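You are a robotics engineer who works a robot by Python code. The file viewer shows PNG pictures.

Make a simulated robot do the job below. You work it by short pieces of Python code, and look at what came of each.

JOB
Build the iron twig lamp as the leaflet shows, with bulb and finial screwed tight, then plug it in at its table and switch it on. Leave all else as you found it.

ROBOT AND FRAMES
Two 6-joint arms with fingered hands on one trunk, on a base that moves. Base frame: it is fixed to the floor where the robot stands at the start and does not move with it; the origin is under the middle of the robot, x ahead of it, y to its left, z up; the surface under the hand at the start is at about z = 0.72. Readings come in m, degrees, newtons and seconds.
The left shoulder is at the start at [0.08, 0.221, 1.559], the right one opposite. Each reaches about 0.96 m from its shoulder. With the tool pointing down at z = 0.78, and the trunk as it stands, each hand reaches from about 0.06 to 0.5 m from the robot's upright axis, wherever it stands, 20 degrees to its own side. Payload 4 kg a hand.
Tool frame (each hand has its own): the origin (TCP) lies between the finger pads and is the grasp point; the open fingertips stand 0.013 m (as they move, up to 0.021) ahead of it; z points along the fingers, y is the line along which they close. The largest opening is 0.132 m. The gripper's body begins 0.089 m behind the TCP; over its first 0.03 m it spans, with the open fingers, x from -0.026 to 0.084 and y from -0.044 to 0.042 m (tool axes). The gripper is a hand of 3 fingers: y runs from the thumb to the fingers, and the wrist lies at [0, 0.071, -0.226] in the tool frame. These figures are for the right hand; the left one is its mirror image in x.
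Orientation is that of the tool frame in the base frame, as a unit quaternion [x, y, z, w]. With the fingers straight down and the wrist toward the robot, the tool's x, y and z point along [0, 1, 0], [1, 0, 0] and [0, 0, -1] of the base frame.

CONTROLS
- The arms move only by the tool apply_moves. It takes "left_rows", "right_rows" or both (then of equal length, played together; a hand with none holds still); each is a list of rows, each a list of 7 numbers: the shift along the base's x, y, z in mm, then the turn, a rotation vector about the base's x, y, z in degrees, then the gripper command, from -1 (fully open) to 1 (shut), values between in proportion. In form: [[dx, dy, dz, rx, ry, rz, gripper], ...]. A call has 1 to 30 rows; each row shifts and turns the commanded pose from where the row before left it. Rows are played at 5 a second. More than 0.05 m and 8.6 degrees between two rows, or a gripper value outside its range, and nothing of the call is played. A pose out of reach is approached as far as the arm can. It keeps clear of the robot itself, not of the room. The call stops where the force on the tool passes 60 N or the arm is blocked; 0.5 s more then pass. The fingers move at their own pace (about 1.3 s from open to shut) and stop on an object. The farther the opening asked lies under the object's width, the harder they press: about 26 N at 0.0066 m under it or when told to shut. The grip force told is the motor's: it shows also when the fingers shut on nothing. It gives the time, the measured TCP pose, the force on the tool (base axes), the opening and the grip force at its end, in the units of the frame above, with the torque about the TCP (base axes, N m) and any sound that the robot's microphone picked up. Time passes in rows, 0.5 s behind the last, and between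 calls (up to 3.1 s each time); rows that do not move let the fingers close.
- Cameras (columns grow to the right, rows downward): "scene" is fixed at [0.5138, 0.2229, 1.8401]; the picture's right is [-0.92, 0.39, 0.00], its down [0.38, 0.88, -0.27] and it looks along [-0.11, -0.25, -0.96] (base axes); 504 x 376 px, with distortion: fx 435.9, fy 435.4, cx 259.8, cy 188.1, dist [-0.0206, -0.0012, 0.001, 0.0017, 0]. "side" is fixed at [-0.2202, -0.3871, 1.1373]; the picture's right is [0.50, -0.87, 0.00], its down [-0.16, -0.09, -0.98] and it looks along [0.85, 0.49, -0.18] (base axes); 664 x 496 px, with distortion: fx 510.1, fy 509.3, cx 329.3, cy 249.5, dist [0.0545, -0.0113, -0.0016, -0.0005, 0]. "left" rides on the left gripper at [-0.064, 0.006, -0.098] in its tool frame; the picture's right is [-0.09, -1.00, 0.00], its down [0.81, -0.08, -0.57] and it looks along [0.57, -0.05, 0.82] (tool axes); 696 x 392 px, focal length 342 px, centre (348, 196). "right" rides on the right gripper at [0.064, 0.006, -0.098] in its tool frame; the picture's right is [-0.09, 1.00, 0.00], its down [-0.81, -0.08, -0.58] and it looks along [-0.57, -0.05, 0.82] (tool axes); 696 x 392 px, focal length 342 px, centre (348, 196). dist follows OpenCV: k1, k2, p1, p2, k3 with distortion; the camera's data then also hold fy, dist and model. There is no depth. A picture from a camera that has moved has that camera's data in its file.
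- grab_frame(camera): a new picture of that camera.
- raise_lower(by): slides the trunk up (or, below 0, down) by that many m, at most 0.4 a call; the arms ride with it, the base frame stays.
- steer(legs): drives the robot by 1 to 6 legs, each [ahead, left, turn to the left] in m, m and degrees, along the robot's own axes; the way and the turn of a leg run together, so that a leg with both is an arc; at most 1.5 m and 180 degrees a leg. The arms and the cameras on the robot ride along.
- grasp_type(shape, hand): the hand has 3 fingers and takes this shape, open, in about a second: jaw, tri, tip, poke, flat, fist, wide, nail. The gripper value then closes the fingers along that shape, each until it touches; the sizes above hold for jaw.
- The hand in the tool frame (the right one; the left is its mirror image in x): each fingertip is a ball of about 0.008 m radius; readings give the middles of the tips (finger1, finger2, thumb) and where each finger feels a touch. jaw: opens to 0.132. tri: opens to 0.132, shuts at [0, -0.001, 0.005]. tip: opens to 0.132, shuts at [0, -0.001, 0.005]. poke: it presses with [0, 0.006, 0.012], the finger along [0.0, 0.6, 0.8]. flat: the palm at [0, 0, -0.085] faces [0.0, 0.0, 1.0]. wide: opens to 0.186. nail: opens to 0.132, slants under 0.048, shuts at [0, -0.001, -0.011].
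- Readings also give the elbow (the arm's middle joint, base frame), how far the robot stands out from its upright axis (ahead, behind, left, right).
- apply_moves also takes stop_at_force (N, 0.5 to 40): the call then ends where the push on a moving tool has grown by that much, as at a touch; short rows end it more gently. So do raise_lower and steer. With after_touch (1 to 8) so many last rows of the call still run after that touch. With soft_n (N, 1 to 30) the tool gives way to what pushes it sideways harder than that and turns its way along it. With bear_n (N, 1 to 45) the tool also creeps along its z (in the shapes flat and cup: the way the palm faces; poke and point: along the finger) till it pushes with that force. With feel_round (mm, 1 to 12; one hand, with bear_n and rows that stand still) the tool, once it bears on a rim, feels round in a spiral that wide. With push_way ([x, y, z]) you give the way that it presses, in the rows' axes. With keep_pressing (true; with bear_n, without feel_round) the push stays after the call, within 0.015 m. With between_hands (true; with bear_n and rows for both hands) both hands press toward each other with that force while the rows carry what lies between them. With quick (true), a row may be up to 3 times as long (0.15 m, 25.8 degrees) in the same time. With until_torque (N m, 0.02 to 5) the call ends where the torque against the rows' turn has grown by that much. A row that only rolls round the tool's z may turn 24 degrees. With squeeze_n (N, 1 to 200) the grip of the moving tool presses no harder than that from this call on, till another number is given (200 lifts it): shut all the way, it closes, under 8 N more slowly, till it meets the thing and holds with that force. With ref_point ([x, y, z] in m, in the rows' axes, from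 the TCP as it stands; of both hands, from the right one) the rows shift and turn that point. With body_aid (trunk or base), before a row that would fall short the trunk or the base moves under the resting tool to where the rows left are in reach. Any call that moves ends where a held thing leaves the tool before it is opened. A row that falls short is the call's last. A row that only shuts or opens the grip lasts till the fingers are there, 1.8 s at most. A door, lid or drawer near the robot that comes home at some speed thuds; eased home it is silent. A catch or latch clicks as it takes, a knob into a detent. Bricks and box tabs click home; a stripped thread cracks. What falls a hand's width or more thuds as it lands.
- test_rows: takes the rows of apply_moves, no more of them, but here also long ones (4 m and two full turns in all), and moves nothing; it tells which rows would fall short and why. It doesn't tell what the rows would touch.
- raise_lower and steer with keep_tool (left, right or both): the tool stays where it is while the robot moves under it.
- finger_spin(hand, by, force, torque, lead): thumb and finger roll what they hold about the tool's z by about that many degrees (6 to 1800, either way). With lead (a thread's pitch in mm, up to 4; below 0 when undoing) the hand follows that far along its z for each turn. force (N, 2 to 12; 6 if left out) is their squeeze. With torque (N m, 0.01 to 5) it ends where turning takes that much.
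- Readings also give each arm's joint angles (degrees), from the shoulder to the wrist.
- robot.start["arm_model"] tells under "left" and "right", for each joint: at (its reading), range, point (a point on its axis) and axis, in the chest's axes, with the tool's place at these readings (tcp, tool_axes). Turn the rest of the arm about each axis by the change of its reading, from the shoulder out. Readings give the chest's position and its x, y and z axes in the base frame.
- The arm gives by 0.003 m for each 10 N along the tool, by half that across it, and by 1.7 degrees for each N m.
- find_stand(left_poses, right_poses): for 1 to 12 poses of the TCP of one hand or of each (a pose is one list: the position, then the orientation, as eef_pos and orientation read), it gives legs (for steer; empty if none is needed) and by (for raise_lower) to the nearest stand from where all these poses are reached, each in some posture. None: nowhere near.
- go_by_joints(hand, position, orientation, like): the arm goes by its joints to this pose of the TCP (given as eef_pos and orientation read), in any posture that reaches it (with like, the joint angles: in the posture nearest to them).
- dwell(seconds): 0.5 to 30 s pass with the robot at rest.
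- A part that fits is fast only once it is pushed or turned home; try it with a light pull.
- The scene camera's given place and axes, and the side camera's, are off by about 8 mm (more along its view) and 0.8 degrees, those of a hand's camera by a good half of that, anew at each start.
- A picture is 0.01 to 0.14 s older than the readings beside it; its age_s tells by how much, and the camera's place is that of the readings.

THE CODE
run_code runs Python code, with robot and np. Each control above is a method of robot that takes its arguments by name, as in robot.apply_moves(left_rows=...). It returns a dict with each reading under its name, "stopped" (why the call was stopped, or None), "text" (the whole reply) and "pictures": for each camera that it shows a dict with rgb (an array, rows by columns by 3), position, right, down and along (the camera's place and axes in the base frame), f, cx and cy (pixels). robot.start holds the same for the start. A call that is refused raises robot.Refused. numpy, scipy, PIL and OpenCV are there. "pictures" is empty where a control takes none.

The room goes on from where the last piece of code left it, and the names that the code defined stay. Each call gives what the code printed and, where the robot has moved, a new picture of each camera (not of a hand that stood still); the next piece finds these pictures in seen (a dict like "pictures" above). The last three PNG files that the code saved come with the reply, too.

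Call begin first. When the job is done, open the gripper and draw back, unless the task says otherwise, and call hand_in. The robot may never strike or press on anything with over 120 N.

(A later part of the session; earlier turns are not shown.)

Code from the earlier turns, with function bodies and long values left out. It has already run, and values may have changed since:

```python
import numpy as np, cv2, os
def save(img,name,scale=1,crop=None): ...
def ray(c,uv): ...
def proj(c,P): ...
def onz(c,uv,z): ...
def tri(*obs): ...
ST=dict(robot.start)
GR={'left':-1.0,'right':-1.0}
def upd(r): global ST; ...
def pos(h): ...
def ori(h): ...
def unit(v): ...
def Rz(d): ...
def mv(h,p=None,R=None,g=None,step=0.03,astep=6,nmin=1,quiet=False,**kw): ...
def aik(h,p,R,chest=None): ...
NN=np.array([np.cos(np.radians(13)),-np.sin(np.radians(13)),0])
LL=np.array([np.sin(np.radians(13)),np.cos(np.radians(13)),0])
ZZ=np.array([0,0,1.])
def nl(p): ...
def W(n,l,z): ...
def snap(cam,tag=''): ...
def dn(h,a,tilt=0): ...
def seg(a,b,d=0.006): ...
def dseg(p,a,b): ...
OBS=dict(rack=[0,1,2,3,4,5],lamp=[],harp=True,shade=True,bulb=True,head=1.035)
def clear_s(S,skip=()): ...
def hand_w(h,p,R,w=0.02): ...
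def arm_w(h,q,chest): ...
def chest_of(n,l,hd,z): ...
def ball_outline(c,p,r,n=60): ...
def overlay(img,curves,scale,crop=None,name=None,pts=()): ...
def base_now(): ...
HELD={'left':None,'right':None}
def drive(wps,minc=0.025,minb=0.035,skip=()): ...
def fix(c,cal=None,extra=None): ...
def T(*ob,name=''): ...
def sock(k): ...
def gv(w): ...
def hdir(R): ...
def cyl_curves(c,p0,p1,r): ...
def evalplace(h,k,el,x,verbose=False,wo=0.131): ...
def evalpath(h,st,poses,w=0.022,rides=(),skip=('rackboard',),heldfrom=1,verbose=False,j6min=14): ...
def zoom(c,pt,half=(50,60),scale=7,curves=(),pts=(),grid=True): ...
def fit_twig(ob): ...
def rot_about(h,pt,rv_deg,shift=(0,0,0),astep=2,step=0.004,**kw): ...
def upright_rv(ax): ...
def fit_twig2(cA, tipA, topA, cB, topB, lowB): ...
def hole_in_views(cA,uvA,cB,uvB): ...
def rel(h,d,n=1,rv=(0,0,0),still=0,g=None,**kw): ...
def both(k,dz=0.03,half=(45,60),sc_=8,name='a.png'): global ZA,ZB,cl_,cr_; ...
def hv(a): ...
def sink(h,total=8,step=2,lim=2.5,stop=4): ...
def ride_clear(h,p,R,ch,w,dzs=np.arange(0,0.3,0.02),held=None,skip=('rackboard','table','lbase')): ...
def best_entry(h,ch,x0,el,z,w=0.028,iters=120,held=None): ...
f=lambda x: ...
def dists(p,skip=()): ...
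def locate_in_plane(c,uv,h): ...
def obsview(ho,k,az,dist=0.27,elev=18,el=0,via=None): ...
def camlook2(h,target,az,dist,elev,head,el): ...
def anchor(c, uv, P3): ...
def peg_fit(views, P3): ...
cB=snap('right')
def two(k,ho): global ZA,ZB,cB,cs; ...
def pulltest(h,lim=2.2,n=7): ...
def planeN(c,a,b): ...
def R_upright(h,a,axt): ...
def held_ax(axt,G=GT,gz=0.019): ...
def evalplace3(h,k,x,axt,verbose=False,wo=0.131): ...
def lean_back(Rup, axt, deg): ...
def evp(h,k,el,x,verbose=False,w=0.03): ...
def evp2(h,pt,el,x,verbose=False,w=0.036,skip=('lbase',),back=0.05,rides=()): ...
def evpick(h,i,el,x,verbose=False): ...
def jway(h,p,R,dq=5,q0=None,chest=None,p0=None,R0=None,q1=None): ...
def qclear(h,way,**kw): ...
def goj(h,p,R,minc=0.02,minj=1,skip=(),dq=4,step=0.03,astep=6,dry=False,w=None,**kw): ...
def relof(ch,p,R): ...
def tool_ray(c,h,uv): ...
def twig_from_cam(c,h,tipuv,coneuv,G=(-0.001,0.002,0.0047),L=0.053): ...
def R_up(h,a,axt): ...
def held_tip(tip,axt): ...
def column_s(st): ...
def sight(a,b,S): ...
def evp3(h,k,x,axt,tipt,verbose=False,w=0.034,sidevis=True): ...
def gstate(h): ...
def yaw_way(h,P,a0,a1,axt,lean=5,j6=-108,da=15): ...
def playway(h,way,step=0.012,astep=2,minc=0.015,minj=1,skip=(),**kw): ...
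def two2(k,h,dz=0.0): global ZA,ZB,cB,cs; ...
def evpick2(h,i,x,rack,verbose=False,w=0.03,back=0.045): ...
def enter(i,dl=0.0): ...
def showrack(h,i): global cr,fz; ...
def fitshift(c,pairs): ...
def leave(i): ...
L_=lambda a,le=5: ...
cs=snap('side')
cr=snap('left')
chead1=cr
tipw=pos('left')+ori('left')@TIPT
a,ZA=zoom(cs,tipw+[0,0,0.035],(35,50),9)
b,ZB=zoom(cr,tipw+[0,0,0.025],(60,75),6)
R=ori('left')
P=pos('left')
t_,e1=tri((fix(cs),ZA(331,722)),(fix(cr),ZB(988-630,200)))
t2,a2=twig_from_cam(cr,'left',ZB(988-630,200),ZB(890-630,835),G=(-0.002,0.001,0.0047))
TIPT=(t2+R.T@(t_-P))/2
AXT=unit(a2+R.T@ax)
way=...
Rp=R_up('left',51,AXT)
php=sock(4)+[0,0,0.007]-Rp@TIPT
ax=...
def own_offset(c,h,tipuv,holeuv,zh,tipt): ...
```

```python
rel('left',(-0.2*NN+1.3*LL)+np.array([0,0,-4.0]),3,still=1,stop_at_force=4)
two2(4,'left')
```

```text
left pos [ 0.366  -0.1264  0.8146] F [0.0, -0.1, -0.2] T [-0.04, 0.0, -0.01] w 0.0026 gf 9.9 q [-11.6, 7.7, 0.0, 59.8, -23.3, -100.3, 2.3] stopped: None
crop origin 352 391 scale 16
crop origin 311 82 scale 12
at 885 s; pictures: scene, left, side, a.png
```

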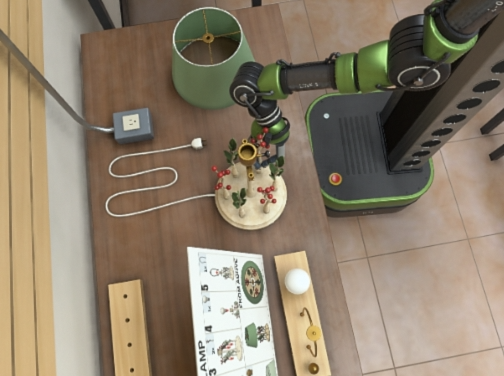

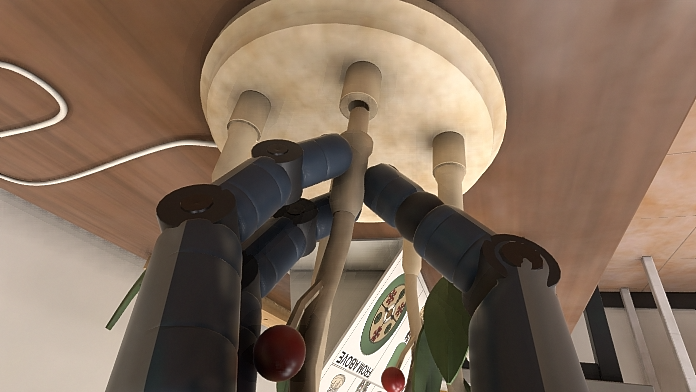

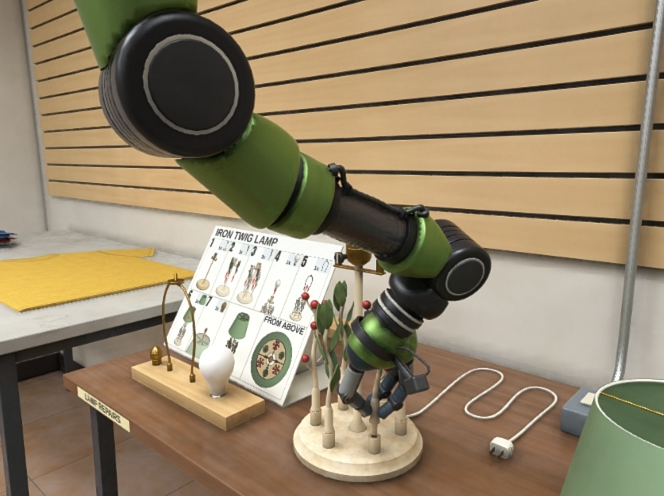

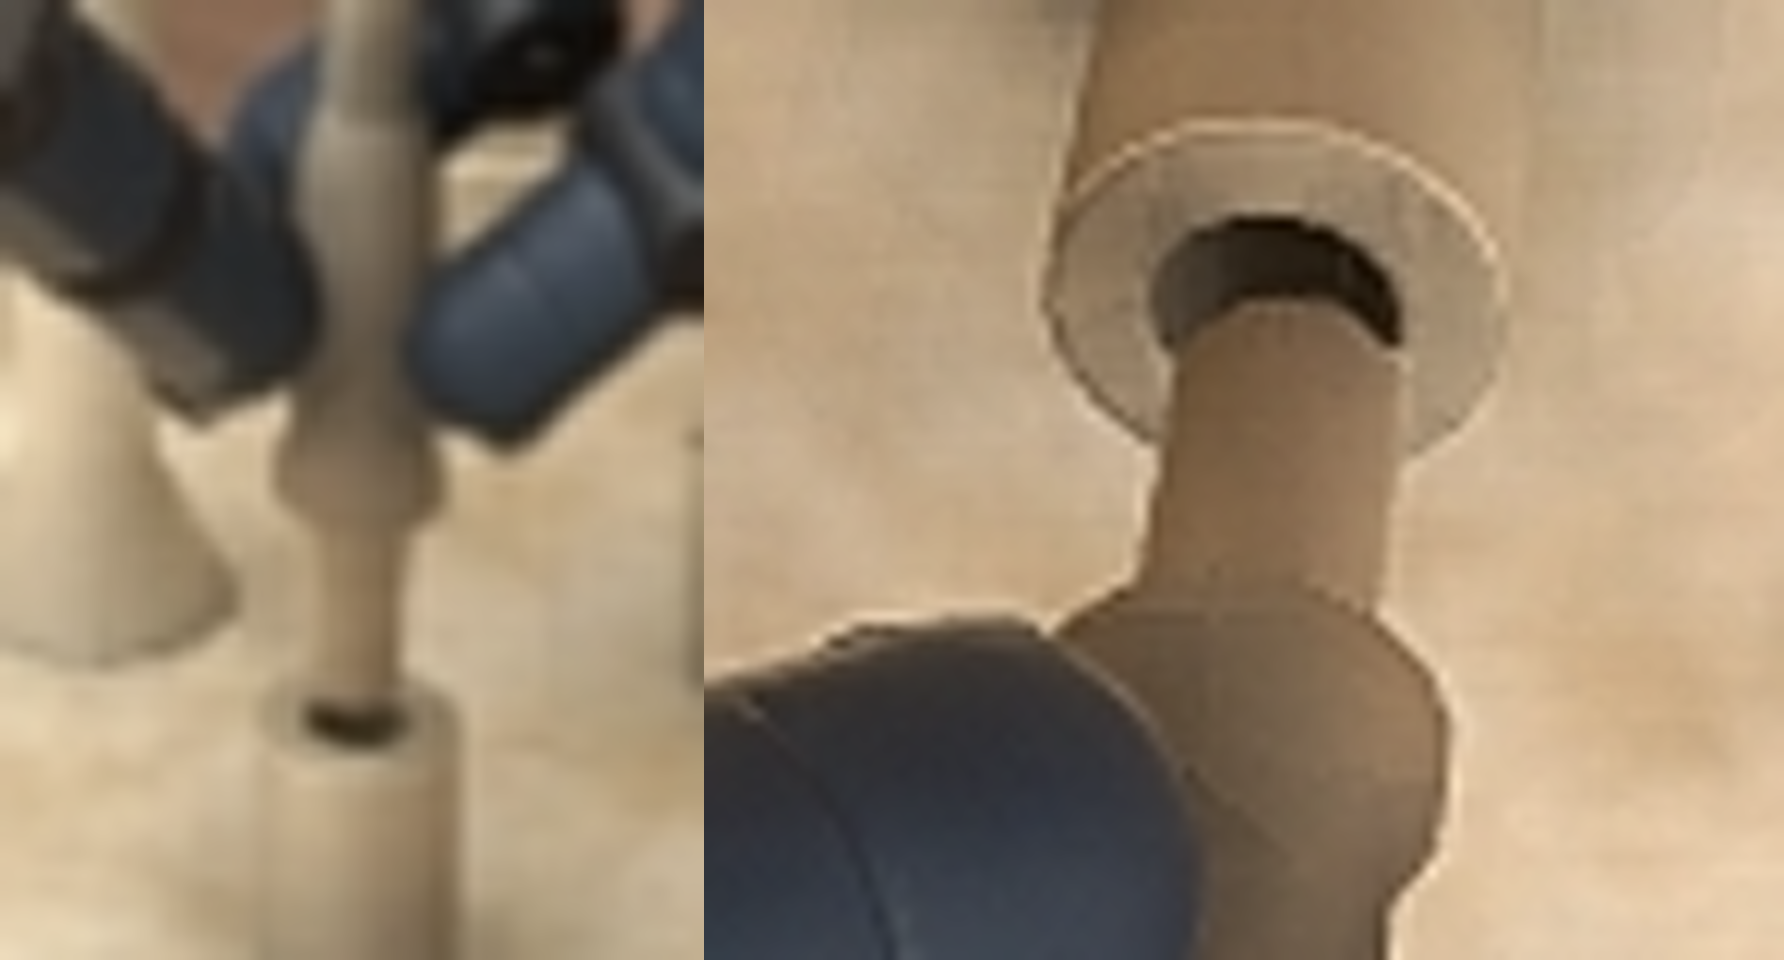

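```python
r=sink('left',total=10,step=2)
if not r['stopped'] and r['left_mean force'][2]<2:
    r=sink('left',total=20,step=2,lim=5.5,stop=9)
two2(4,'left');gstate('left')
```

```text
sank 2.4 [-0.21, 0.16, -0.46] None
sank 5.0 [-0.34, 0.17, -0.42] None
sank 7.0 [1.28, 0.77, 0.07] None
sank 9.3 [0.59, 0.94, 0.19] None
sank 10.8 [1.2, 0.95, 0.14] None
sank 1.5 [0.68, 1.02, 0.23] None
sank 3.8 [1.45, 1.32, 0.61] None
sank 5.5 [1.4, 1.84, 0.91] None
sank 7.9 [1.3, 1.95, 0.47] None
sank 10.7 [0.56, -0.18, 0.27] None
sank 11.0 [1.07, 1.18, 1.81] None
sank 12.0 [2.82, 4.2, 5.12] None
sank 12.4 [3.44, 4.95, 6.47] None
crop origin 352 391 scale 16
crop origin 305 122 scale 12
left 0.0028 10.1 [[-0.0077, 0.0057, 0.0061], [0.0061, 0.0055, -0.0003], [-0.0006, -0.0029, 0.0037]]
at 900 s; pictures: scene, left, side, a.png
```

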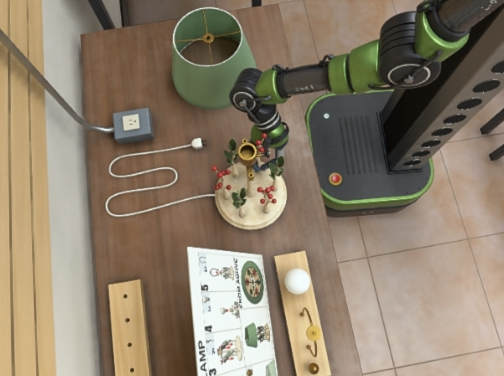

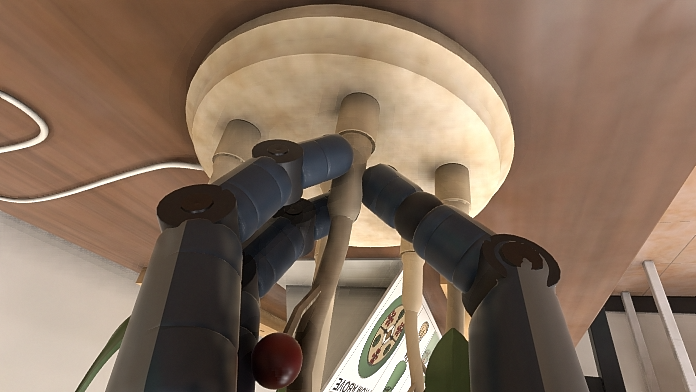

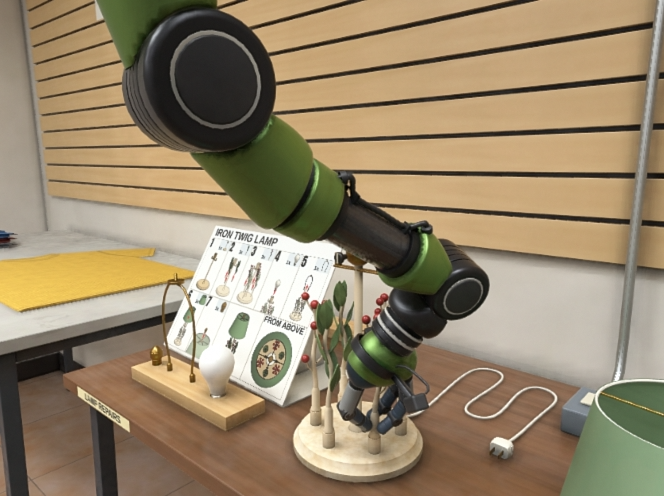

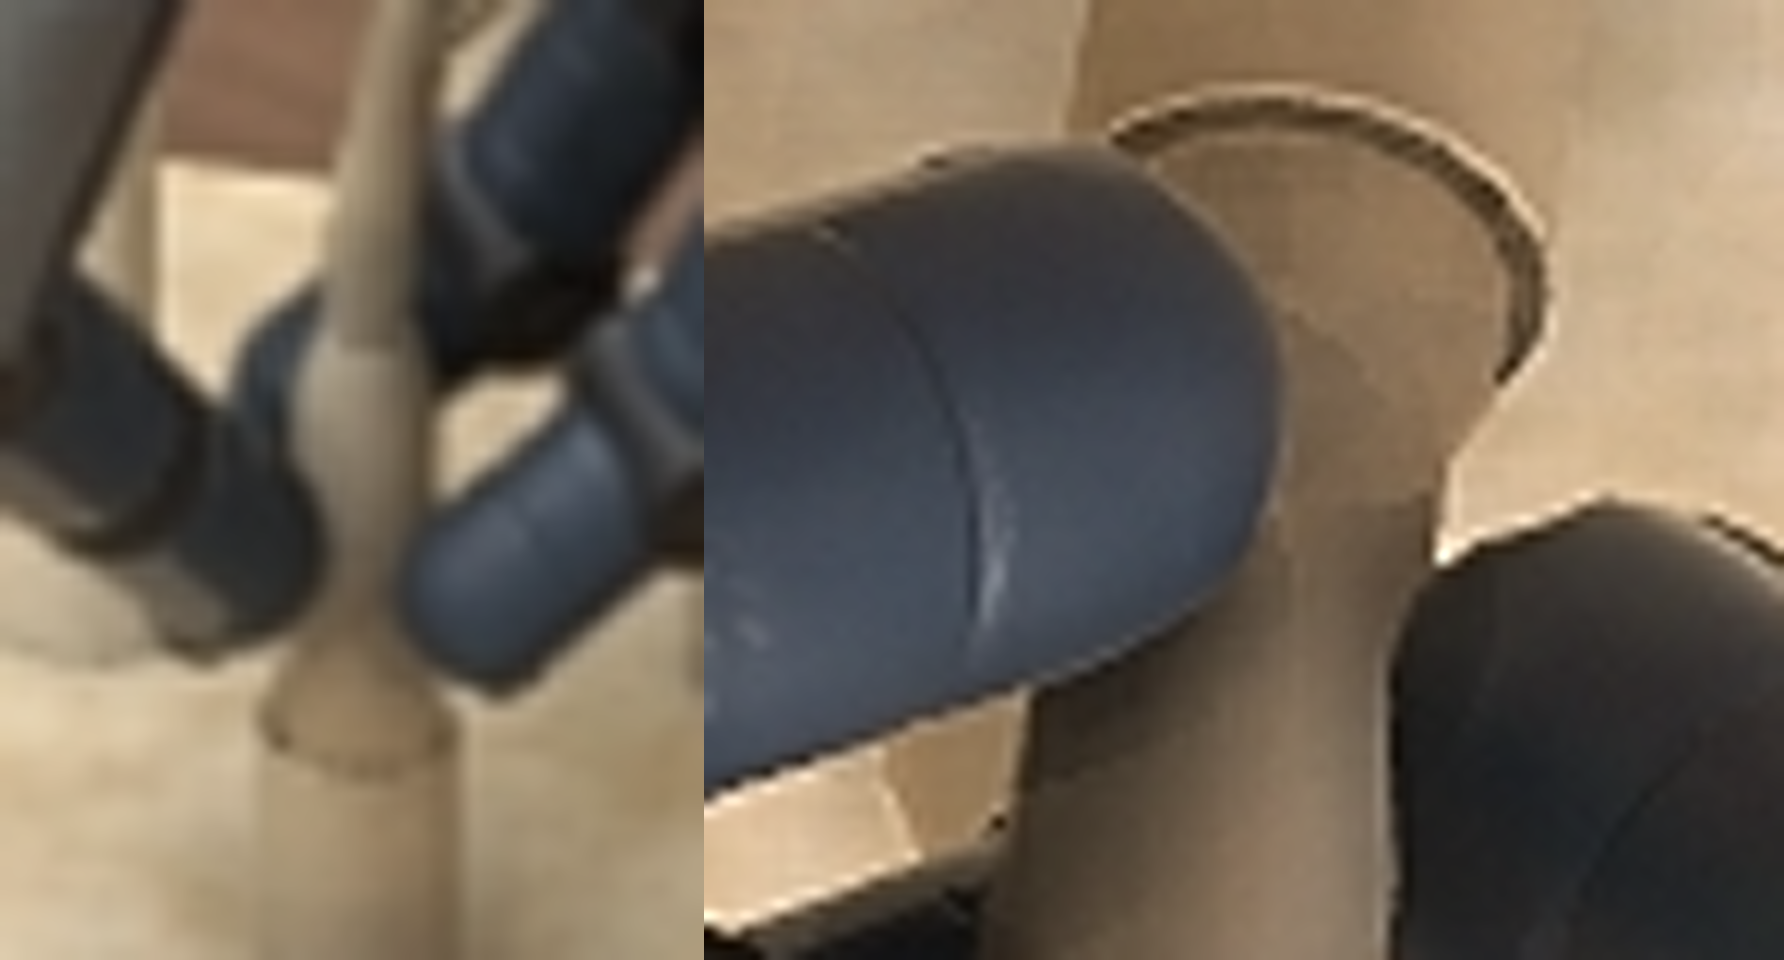

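```python
ok=pulltest('left',lim=2.2,n=9);print(ok)
two2(4,'left')
if ok:
    HELD['left']=None
    R=ori('left');P=pos('left');fh=unit(np.cross(ZZ,R[:,1]));fh*=np.sign(fh@hdir(R))
    rel('left',(0,0,0),1,g=gv(0.028),still=3)
    r=mv('left',P-0.03*fh+[0,0,0.004],R,step=0.004,stop_at_force=4)
    if not r['stopped']:
        OBS['lamp']=[5,1,3,0,2,4]
        playway('left',[(P-0.07*fh+[0,0,0.03],R),(W(0.30,-0.11,0.90),dn('left',15,30))],step=0.012,astep=3)
```

```text
up 0.0 [2.85, 4.88, 6.66]
up 0.4 [3.92, 4.7, 3.08]
up 0.7 [3.16, 4.15, 0.02]
up 1.3 [2.35, 1.86, -2.95]
True
crop origin 352 391 scale 16
crop origin 308 120 scale 12
left pos [ 0.368  -0.1254  0.7925] F [0.0, -0.4, -0.1] T [-0.01, 0.01, 0.02] w 0.0302 gf 0.2 q [-11.5, 10.4, 0.0, 51.8, -23.1, -95.4, 4.3] stopped: None
left pos [ 0.347  -0.1493  0.7949] F [0.8, 0.0, 0.3] T [0.02, -0.02, -0.01] w 0.0302 gf 0.2 q [-16.0, 9.2, 0.0, 54.2, -20.7, -98.0, 7.6] stopped: None
-> [ 0.356 -0.102  0.822] q [ -21.    7.    0.   62.  -18. -105.   10.] jm 10 jump 3 | body 0.031 ('ltw4', 0) | fing 0.020 ('ltw4', 8) 
  -> [ 0.3  -0.11  0.9 ] q [ -37.  -16.    0.   96.  -43. -102.  -23.] jm 8 jump 3 | body 0.059 ('ltw4', 0) | fing 0.034 ('ltw4', 0)
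  clear 0.024 jm 8
left pos [ 0.2688 -0.1741  0.9018] F [-1.0, 0.3, -0.6] T [0.01, 0.02, -0.02] w 0.0302 gf 0.0 q [-37.4, -16.2, 0.0, 97.0, -43.3, -103.2, -23.4] stopped: None
at 914 s; pictures: scene, left, side, a.png
```

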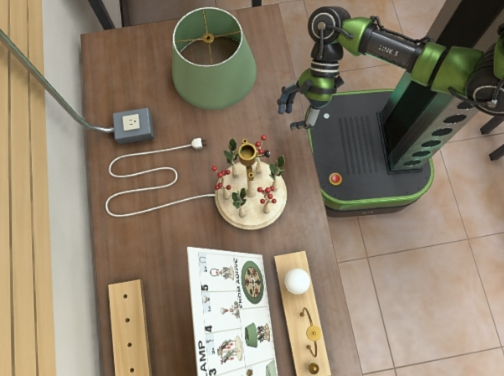

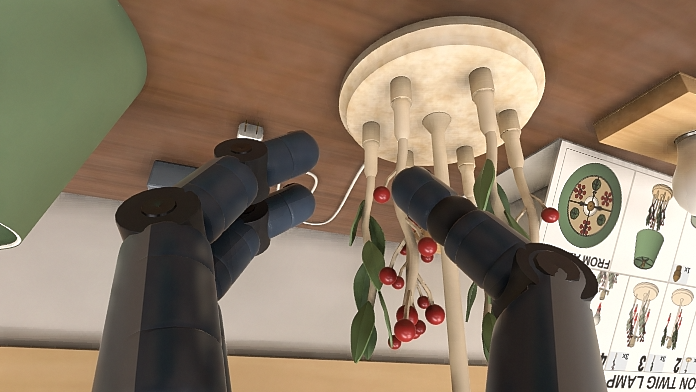

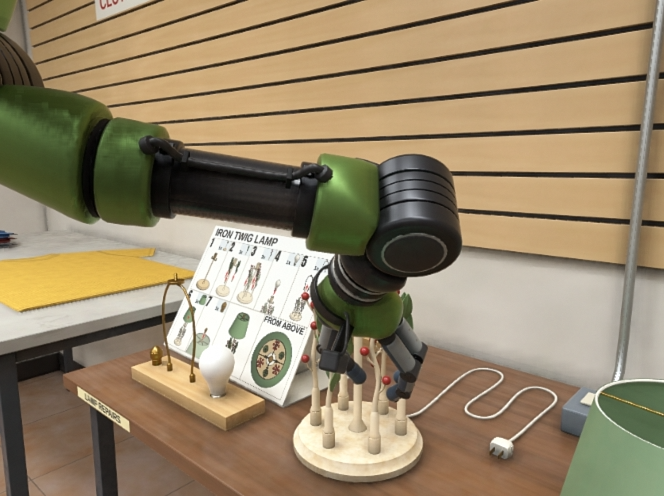

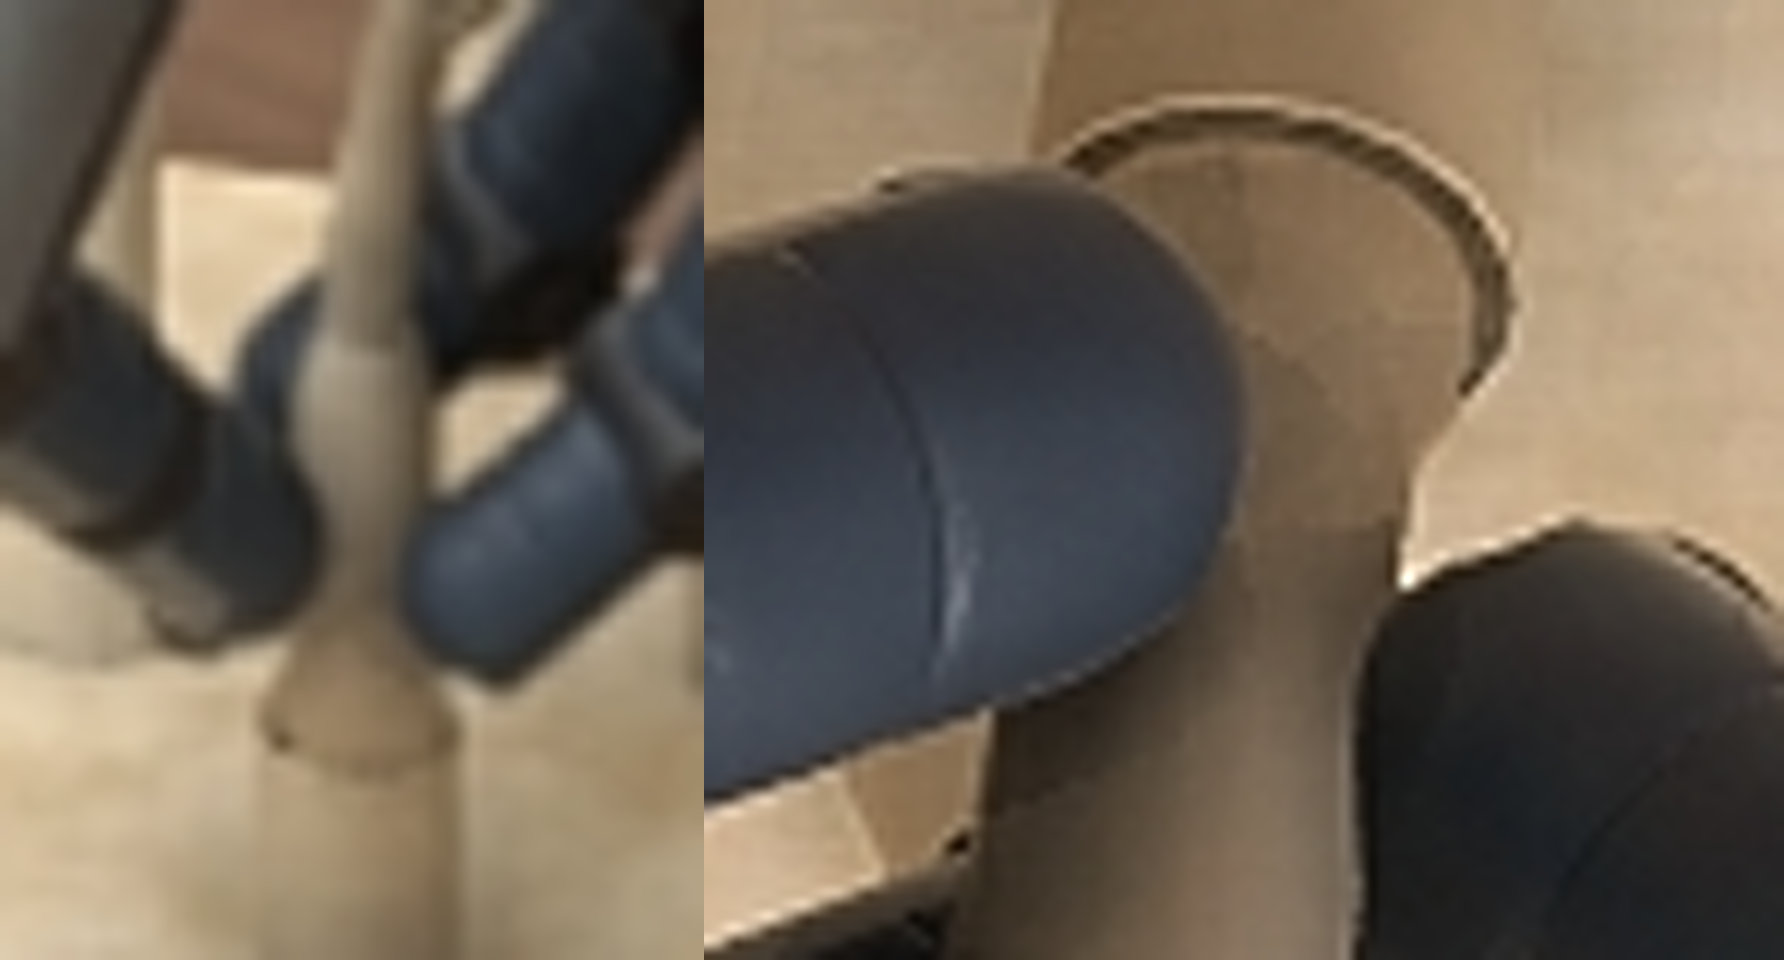

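```python
playway('left',[(W(0.31,-0.11,0.98),dn('left',0,30)),(W(0.35,-0.07,1.12),dn('left',-20,30))],step=0.02,astep=4)
BC=W(0.3508,0.2654,0.799);SK=W(0.4214,0.0162,1.043)
for st in ((-0.17,-0.07,0),(-0.22,-0.07,0),(-0.2,0.0,-10)):
  for a in (-70,-55,-40,-20,0):
    R_=dn('left',a,0);s=''
    for p_,z_ in ((BC+[0,0,0.002],1.45),(SK+[0,0,0.06],1.585),(SK+[0,0,0.11],1.585)):
        ch=chest_of(*st,z_);qq=[q for q in aik('left',p_,R_,ch) if q[5]<0]
        if not qq: s+=' | none';continue
        c=clear_s(np.vstack([hand_w('left',p_,R_,0.08),arm_w('left',qq[0],ch)]),('bulb',))
        s+=' | %s %.3f %s'%(np.round(qq[0]),c[0],c[1])
    print(st,a,s)
```

```text
-> [ 0.31 -0.11  0.98] q [-34. -22.   0. 114. -48. -98. -44.] jm 5 jump 4 | body 0.120 ('ltw4', 1) | fing 0.061 ('ltw4', 32) 
  -> [ 0.35 -0.07  1.12] q [-13. -22.   0. 138. -39. -86. -89.] jm 3 jump 4 | body 0.141 ('head', 1) | fing 0.064 ('ltw4', 32)
  clear 0.065 jm 3
left pos [ 0.3255 -0.1468  1.1186] F [-0.4, 0.2, -0.3] T [-0.01, 0.01, 0.0] w 0.0302 gf 0.0 q [-13.7, -22.6, 0.0, 138.5, -39.3, -86.4, -88.4] stopped: None
(-0.17, -0.07, 0) -70  | [  14.    2.    0.   86.   -6.  -48. -171.] -0.007 harp | [ -19.   17.    0.   95.  -24.  -80. -143.] 0.051 head | [ -19.   19.    0.  100.  -24.  -87. -146.] 0.095 head
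(-0.17, -0.07, 0) -55  | [  11.    2.    0.   85.  -19.  -52. -149.] 0.008 harp | [ -21.   19.    0.   92.  -32.  -86. -129.] 0.050 head | [ -21.   21.    0.   97.  -32.  -93. -133.] 0.095 head
(-0.17, -0.07, 0) -40  | [   9.    4.    0.   83.  -30.  -59. -130.] 0.018 harp | [ -22.   21.    0.   88.  -38.  -94. -116.] 0.050 head | [ -22.   24.    0.   93.  -38. -100. -121.] 0.095 head
(-0.17, -0.07, 0) -20  | [   7.    7.    0.   79.  -38.  -71. -109.] 0.001 harp | [ -22.   25.    0.   82.  -41. -105. -100.] 0.050 head | [ -22.   27.    0.   88.  -43. -110. -105.] 0.095 head
(-0.17, -0.07, 0) 0  | [  6.  11.   0.  74. -40. -83. -92.] -0.006 harp | [ -22.   29.    0.   76.  -41. -115.  -83.] 0.050 head | [ -22.   31.    0.   81.  -44. -121.  -89.] 0.095 head
(-0.22, -0.07, 0) -70  | [  12.   10.    0.   76.   -7.  -47. -169.] -0.007 harp | [ -18.   24.    0.   84.  -24.  -76. -143.] 0.051 head | [ -18.   26.    0.   89.  -23.  -83. -146.] 0.095 head
(-0.22, -0.07, 0) -55  | [  10.   10.    0.   75.  -21.  -51. -147.] 0.008 harp | [ -19.   26.    0.   81.  -32.  -82. -129.] 0.050 head | [ -19.   28.    0.   86.  -31.  -88. -132.] 0.095 head
(-0.22, -0.07, 0) -40  | [   8.   12.    0.   73.  -31.  -58. -127.] 0.018 harp | [ -20.   29.    0.   76.  -37.  -89. -115.] 0.050 head | [ -20.   30.    0.   82.  -37.  -95. -119.] 0.095 head
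(-0.22, -0.07, 0) -20  | [   6.   16.    0.   68.  -38.  -69. -107.] 0.001 harp | [ -20.   33.    0.   69.  -41. -100.  -98.] 0.050 head | [ -20.   34.    0.   75.  -42. -105. -103.] 0.095 head
(-0.22, -0.07, 0) 0  | [  5.  20.   0.  62. -40. -81. -89.] -0.006 harp | [ -20.   37.    0.   62.  -40. -110.  -81.] 0.050 head | [ -20.   39.    0.   68.  -42. -115.  -86.] 0.095 head
(-0.2, 0.0, -10) -70  | [  16.   -1.    0.   89.  -12.  -50. -161.] -0.007 harp | [ -16.   19.    0.   92.  -28.  -81. -137.] 0.051 head | [ -16.   21.    0.   97.  -27.  -88. -141.] 0.095 head
(-0.2, 0.0, -10) -55  | [  13.    0.    0.   88.  -24.  -55. -140.] 0.008 harp | [ -17.   21.    0.   88.  -34.  -88. -124.] 0.050 head | [ -17.   23.    0.   94.  -35.  -95. -128.] 0.095 head
(-0.2, 0.0, -10) -40  | [  11.    2.    0.   85.  -33.  -63. -122.] 0.018 harp | [ -18.   24.    0.   84.  -39.  -96. -111.] 0.050 head | [ -18.   26.    0.   90.  -40. -102. -116.] 0.095 head
(-0.2, 0.0, -10) -20  | [   9.    6.    0.   81.  -39.  -76. -103.] 0.001 harp | [ -18.   28.    0.   78.  -42. -107.  -95.] 0.050 head | [ -18.   30.    0.   84.  -43. -112. -100.] 0.095 head
(-0.2, 0.0, -10) 0  | [  9.   9.   0.  76. -40. -88. -87.] -0.006 harp | [ -17.   32.    0.   71.  -40. -117.  -78.] 0.050 head | [ -17.   33.    0.   77.  -43. -123.  -83.] 0.095 head
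at 917 s; pictures: scene, left, side
```

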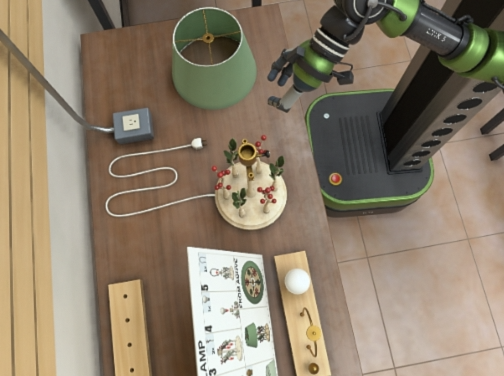

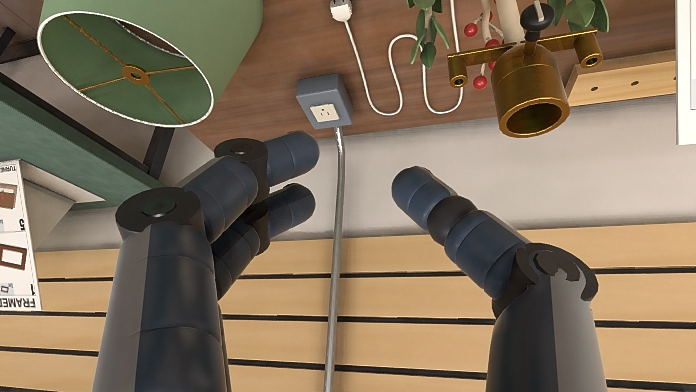

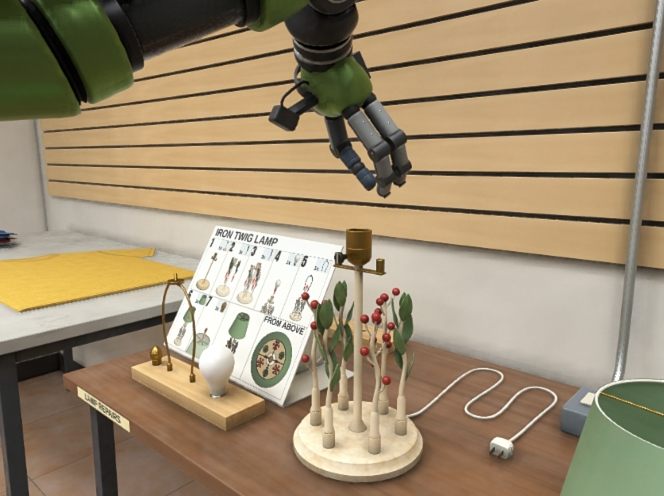

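```python
chead2=snap('left');cs=snap('side')
HC=W(0.415,0.016,1.018)
a,Z1=zoom(chead1,HC,(90,56),7);b,Z2=zoom(chead2,HC,(90,70),7);c,Z3=zoom(cs,HC,(35,35),18)
save(a,'a.png');save(b,'b.png');save(c,'c.png')
```

```text
crop origin 249 0 scale 7
crop origin 437 4 scale 7
crop origin 320 212 scale 18
at 917 s; pictures: a.png, b.png, c.png
```

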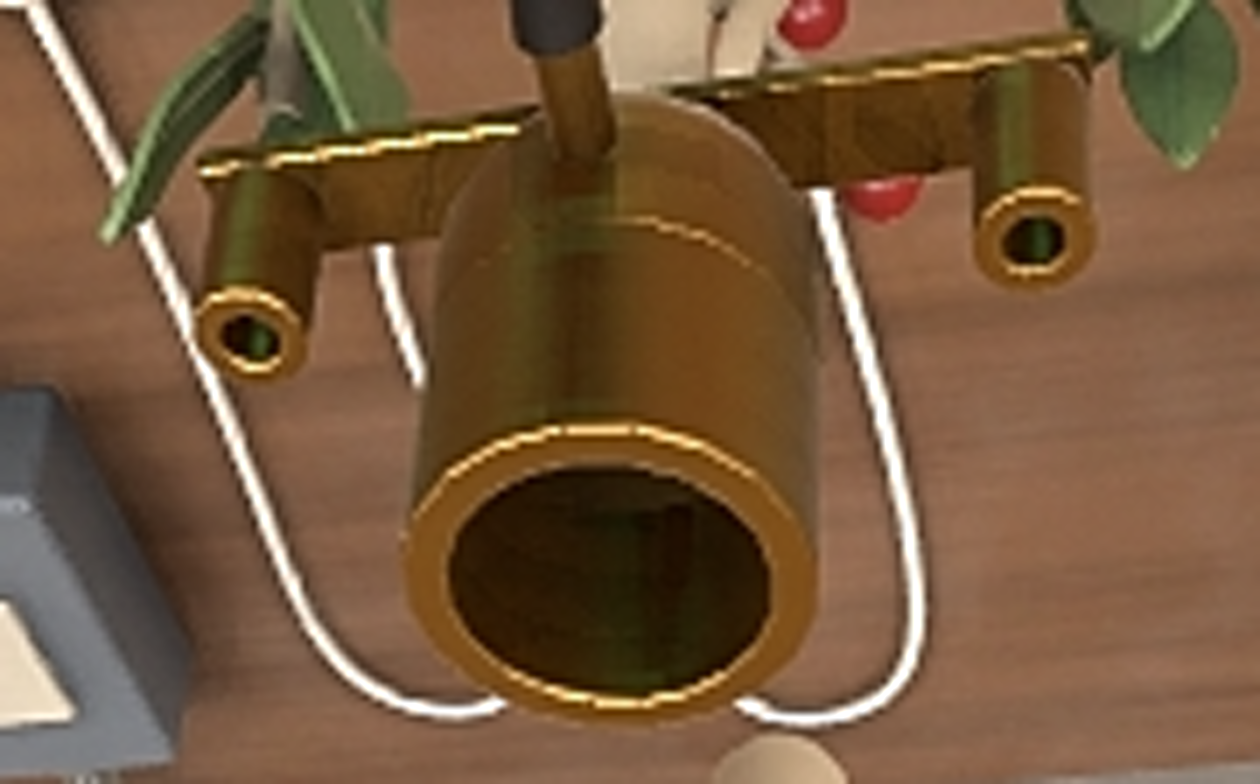

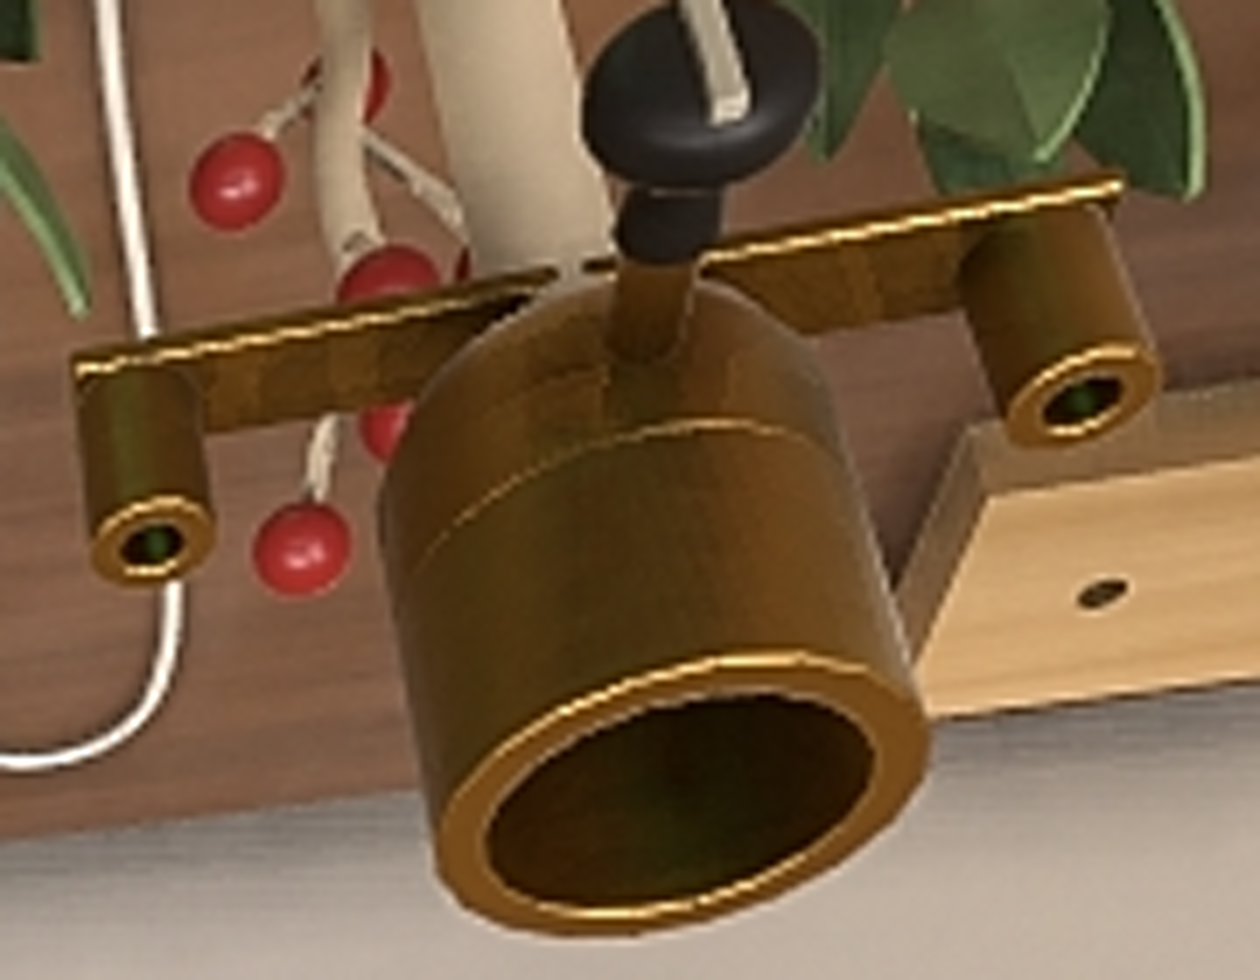

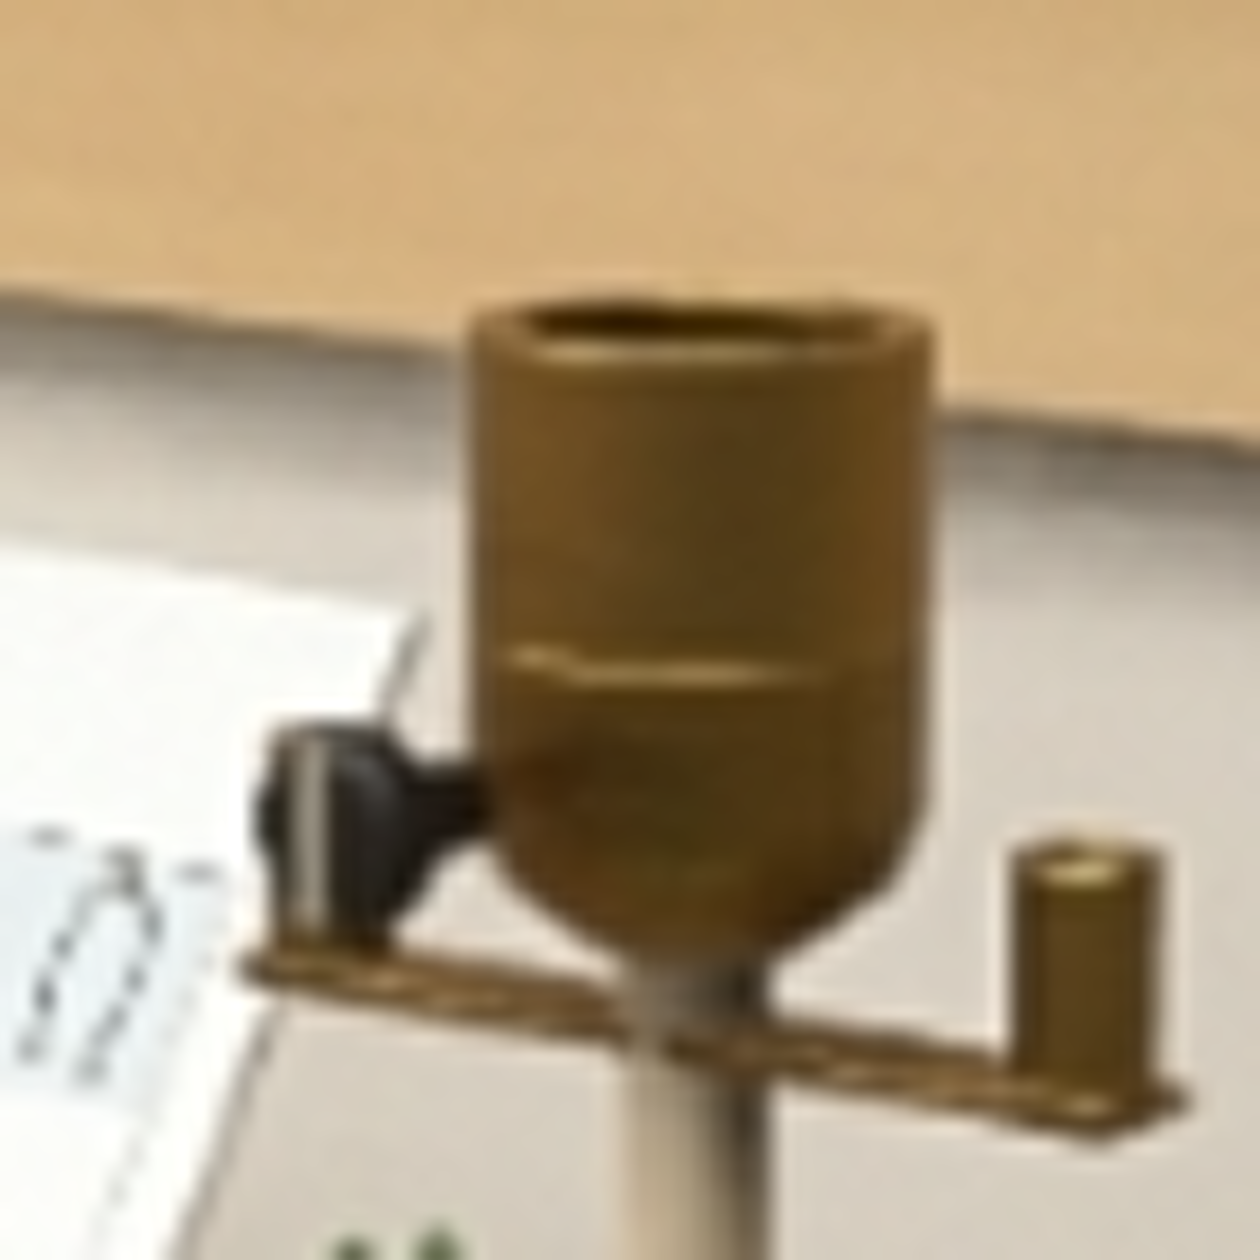

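```python
SKT=T((chead1,Z1(611,578)),(chead2,Z2(681,803)),(cs,Z3(703,325)),name='socket')
SLR=T((chead1,Z1(251,337)),(chead2,Z2(152,545)),(cs,Z3(1088,858)),name='sleeve right')
SLL=T((chead1,Z1(1034,238)),(chead2,Z2(1083,399)),name='sleeve left')
KN=T((chead2,Z2(712,45)),(cs,Z3(312,828)),name='knob face')
print(SKT,SLR,SLL,KN)
for c_,uv1,uv2,P_ in ((chead1,Z1(449,575),Z1(771,582),SKT),(chead1,Z1(222,337),Z1(279,337),SLR),(chead1,Z1(1004,238),Z1(1064,238),SLL)):
    P_=P_[0] if isinstance(P_,tuple) else P_
    print('dia',np.linalg.norm(onz(fix(c_),uv1,P_[2])-onz(fix(c_),uv2,P_[2])))
```

```text
socket nl [0.422  0.0149 1.0443] err mm [1.7 1.2 1.7]
sleeve right nl [ 0.4225 -0.0232  1.0073] err mm [1.9 0.7 2.1]
sleeve left nl [0.4197 0.0518 1.0112] err mm [0.7 0.7]
knob face nl [0.3775 0.0162 1.0096] err mm [0.7 0.7]
[ 0.4145 -0.0804  1.0443] [ 0.4064 -0.1176  1.0073] [ 0.4206 -0.0439  1.0112] [ 0.3715 -0.0692  1.0096]
dia 0.028675427228111797
dia 0.005668018090699342
dia 0.0054418400159354135
at 917 s; pictures: none, as the robot has not moved
```

```python
playway('left',[(W(0.33,-0.07,1.13),dn('left',-30,30))],step=0.02,astep=4,minj=-1)
drive([(-0.20,-0.07,-4.9,0)])
r=upd(robot.grasp_type(shape='tip',hand='left'));GR['left']=-1
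print(r['left_shape'],r['left_fingertips'],r['left_width'])
playway('left',[(W(0.33,0.19,1.02),dn('left',-42,0))],step=0.025,astep=4)
drive([(*base_now(),1.45-ST['chest position'][2])])
cb1=snap('left')
```

```text
-> [ 0.33 -0.07  1.13] q [ -9. -27.   0. 143. -31. -78. -99.] jm 0 jump 4 | body 0.178 ('head', 1) | fing 0.094 ('head', 36)
  clear 0.098 jm 0
left pos [ 0.3057 -0.1429  1.1306] F [0.4, 0.3, 0.3] T [0.01, 0.01, 0.0] w 0.0302 gf 0.0 q [-9.3, -27.4, 0.0, 143.3, -31.7, -78.4, -98.8] stopped: None
  drive [-0.2  -0.07 -4.9   0.  ] base 0.096 [('0.108', 'head', 36), ('0.203', 'green', 73), ('0.503', 'rear', 3)]
base [-0.205 -0.07  -4.9  ] chest z 1.5616
tip [[-0.0113, 0.0722, 0.0065], [0.0128, 0.0713, 0.0059], [-0.0001, -0.073, 0.0053]] 0.1301
-> [0.33 0.19 1.02] q [   5.    2.    0.  104.  -29.  -79. -133.] jm 2 jump 4 | body 0.163 ('head', 0) | fing 0.104 ('ltw2', 0)
  clear 0.108 jm 2
left pos [0.3664 0.1107 1.0191] F [-0.7, 0.4, 0.5] T [0.02, -0.01, -0.02] w 0.1317 gf 0.1 q [4.5, 1.1, 0.0, 105.0, -29.3, -78.4, -132.7] stopped: None
  drive [-0.2051 -0.0701 -4.9    -0.111 ] base 0.224 [('0.074', 'ltw2', 9), ('0.260', 'green', 16), ('0.434', 'rear', 3)]
base [-0.205 -0.07  -4.9  ] chest z 1.4509
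at 926 s; pictures: scene, right, left, side
```

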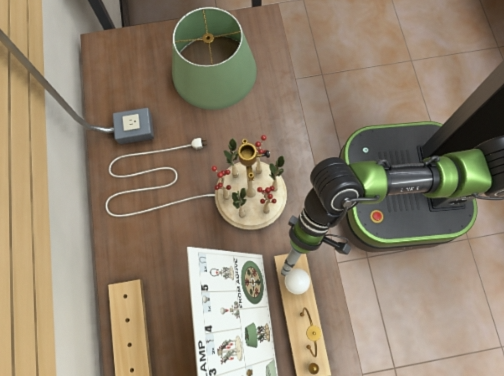

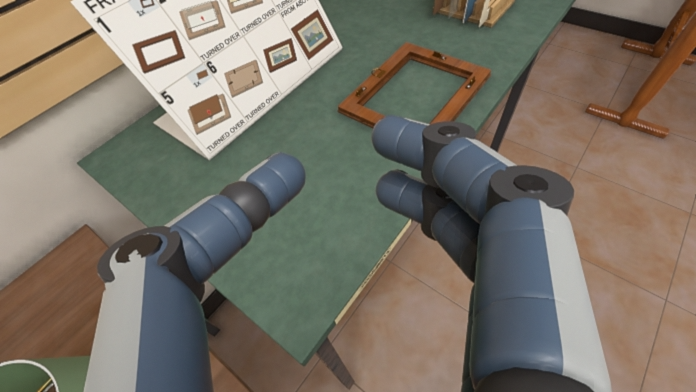

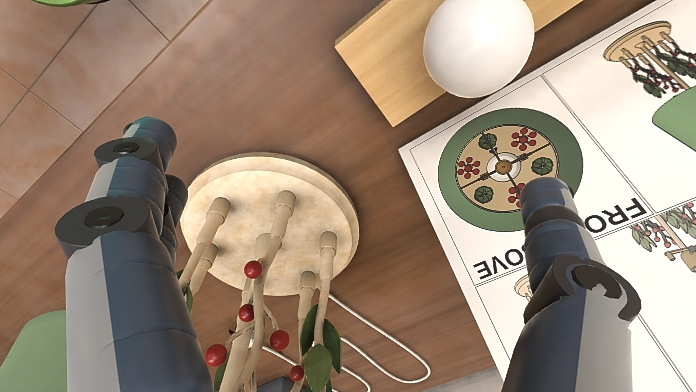

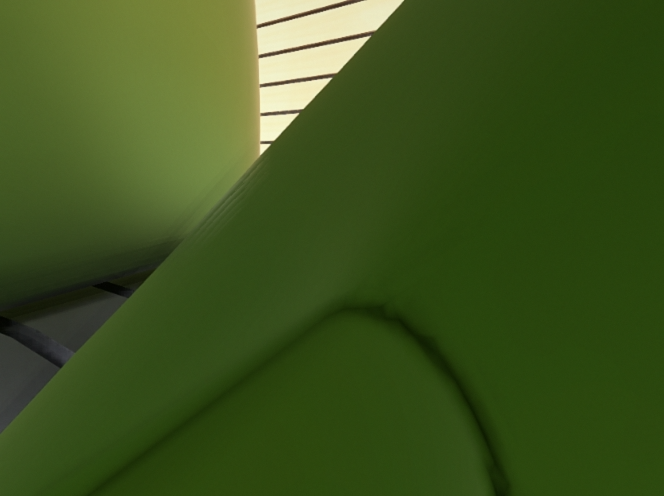

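```python
_dd_prev=dists
HARP_SEG=[(W(.351,.344,.745),W(.351,.331,.85)),(W(.351,.331,.85),W(.351,.345,.905)),(W(.351,.345,.905),W(.351,.383,.925)),(W(.351,.421,.745),W(.351,.434,.85)),(W(.351,.434,.85),W(.351,.42,.905)),(W(.351,.42,.905),W(.351,.383,.925)),(W(.351,.383,.925),W(.351,.383,.935))]
def dists(p,skip=()):
    D=_dd_prev(p,skip)
    if 'harp' in D: D['harp']=np.min([dseg(p,a,b)-0.006 for a,b in HARP_SEG]+[dseg(p,W(.351,.383,.922),W(.351,.383,.926))-0.018],axis=0)
    return D
Rb=dn('left',-45,0)
GR['left']=gv(0.085)
playway('left',[(BC+[0,0,0.075],Rb)],step=0.015,skip=('bulb',))
cb2=snap('left');csn=snap('scene')
ims=[]
for c_,hf,s_ in ((cb1,(80,80),5),(cb2,(80,80),5),(csn,(25,25),16)):
    im,_=zoom(c_,BC,hf,s_,curves=[ball_outline(fix(c_),BC,0.03)]);ims.append(im)
save(np.hstack(ims),'a.png')
```

```text
-> [0.351 0.265 0.874] q [  15.    5.    0.   94.  -23.  -67. -142.] jm 29 jump 2 | body 0.064 ('harp', 3) | fing 0.037 ('harp', 39)
  clear 0.041 jm 29
left pos [0.4019 0.1795 0.8742] F [1.0, 0.4, -0.9] T [0.04, 0.04, 0.03] w 0.0856 gf 0.0 q [15.1, 4.5, 0.0, 95.3, -23.9, -67.4, -142.2] stopped: None
crop origin 397 0 scale 5
crop origin 274 33 scale 5
crop origin 272 256 scale 16
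at 928 s; pictures: scene, left, side
```

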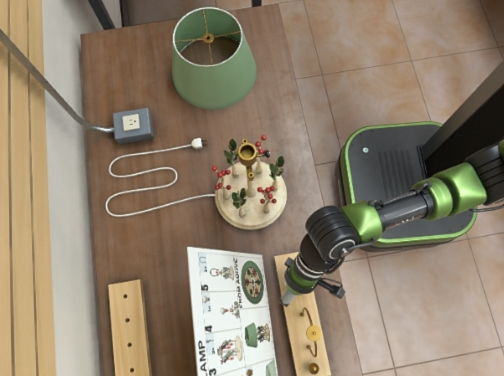

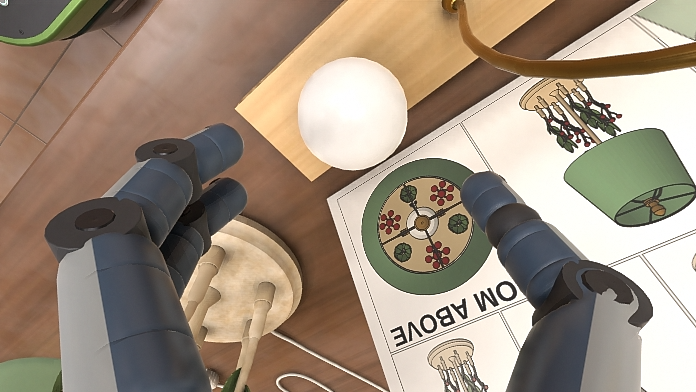

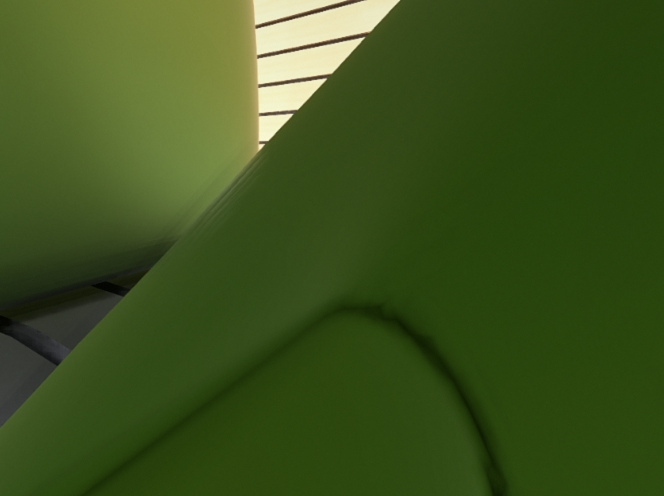

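```python
print([i.shape for i in ims])
save(np.hstack(ims),'b.png')
cur=[proj(fix(cb2),seg(a,b)) for a,b in HARP_SEG[:3]]
save(overlay(cb2['rgb'],cur,2),'c.png')
```

```text
[(800, 800, 3), (800, 800, 3), (800, 800, 3)]
at 928 s; pictures: c.png
```

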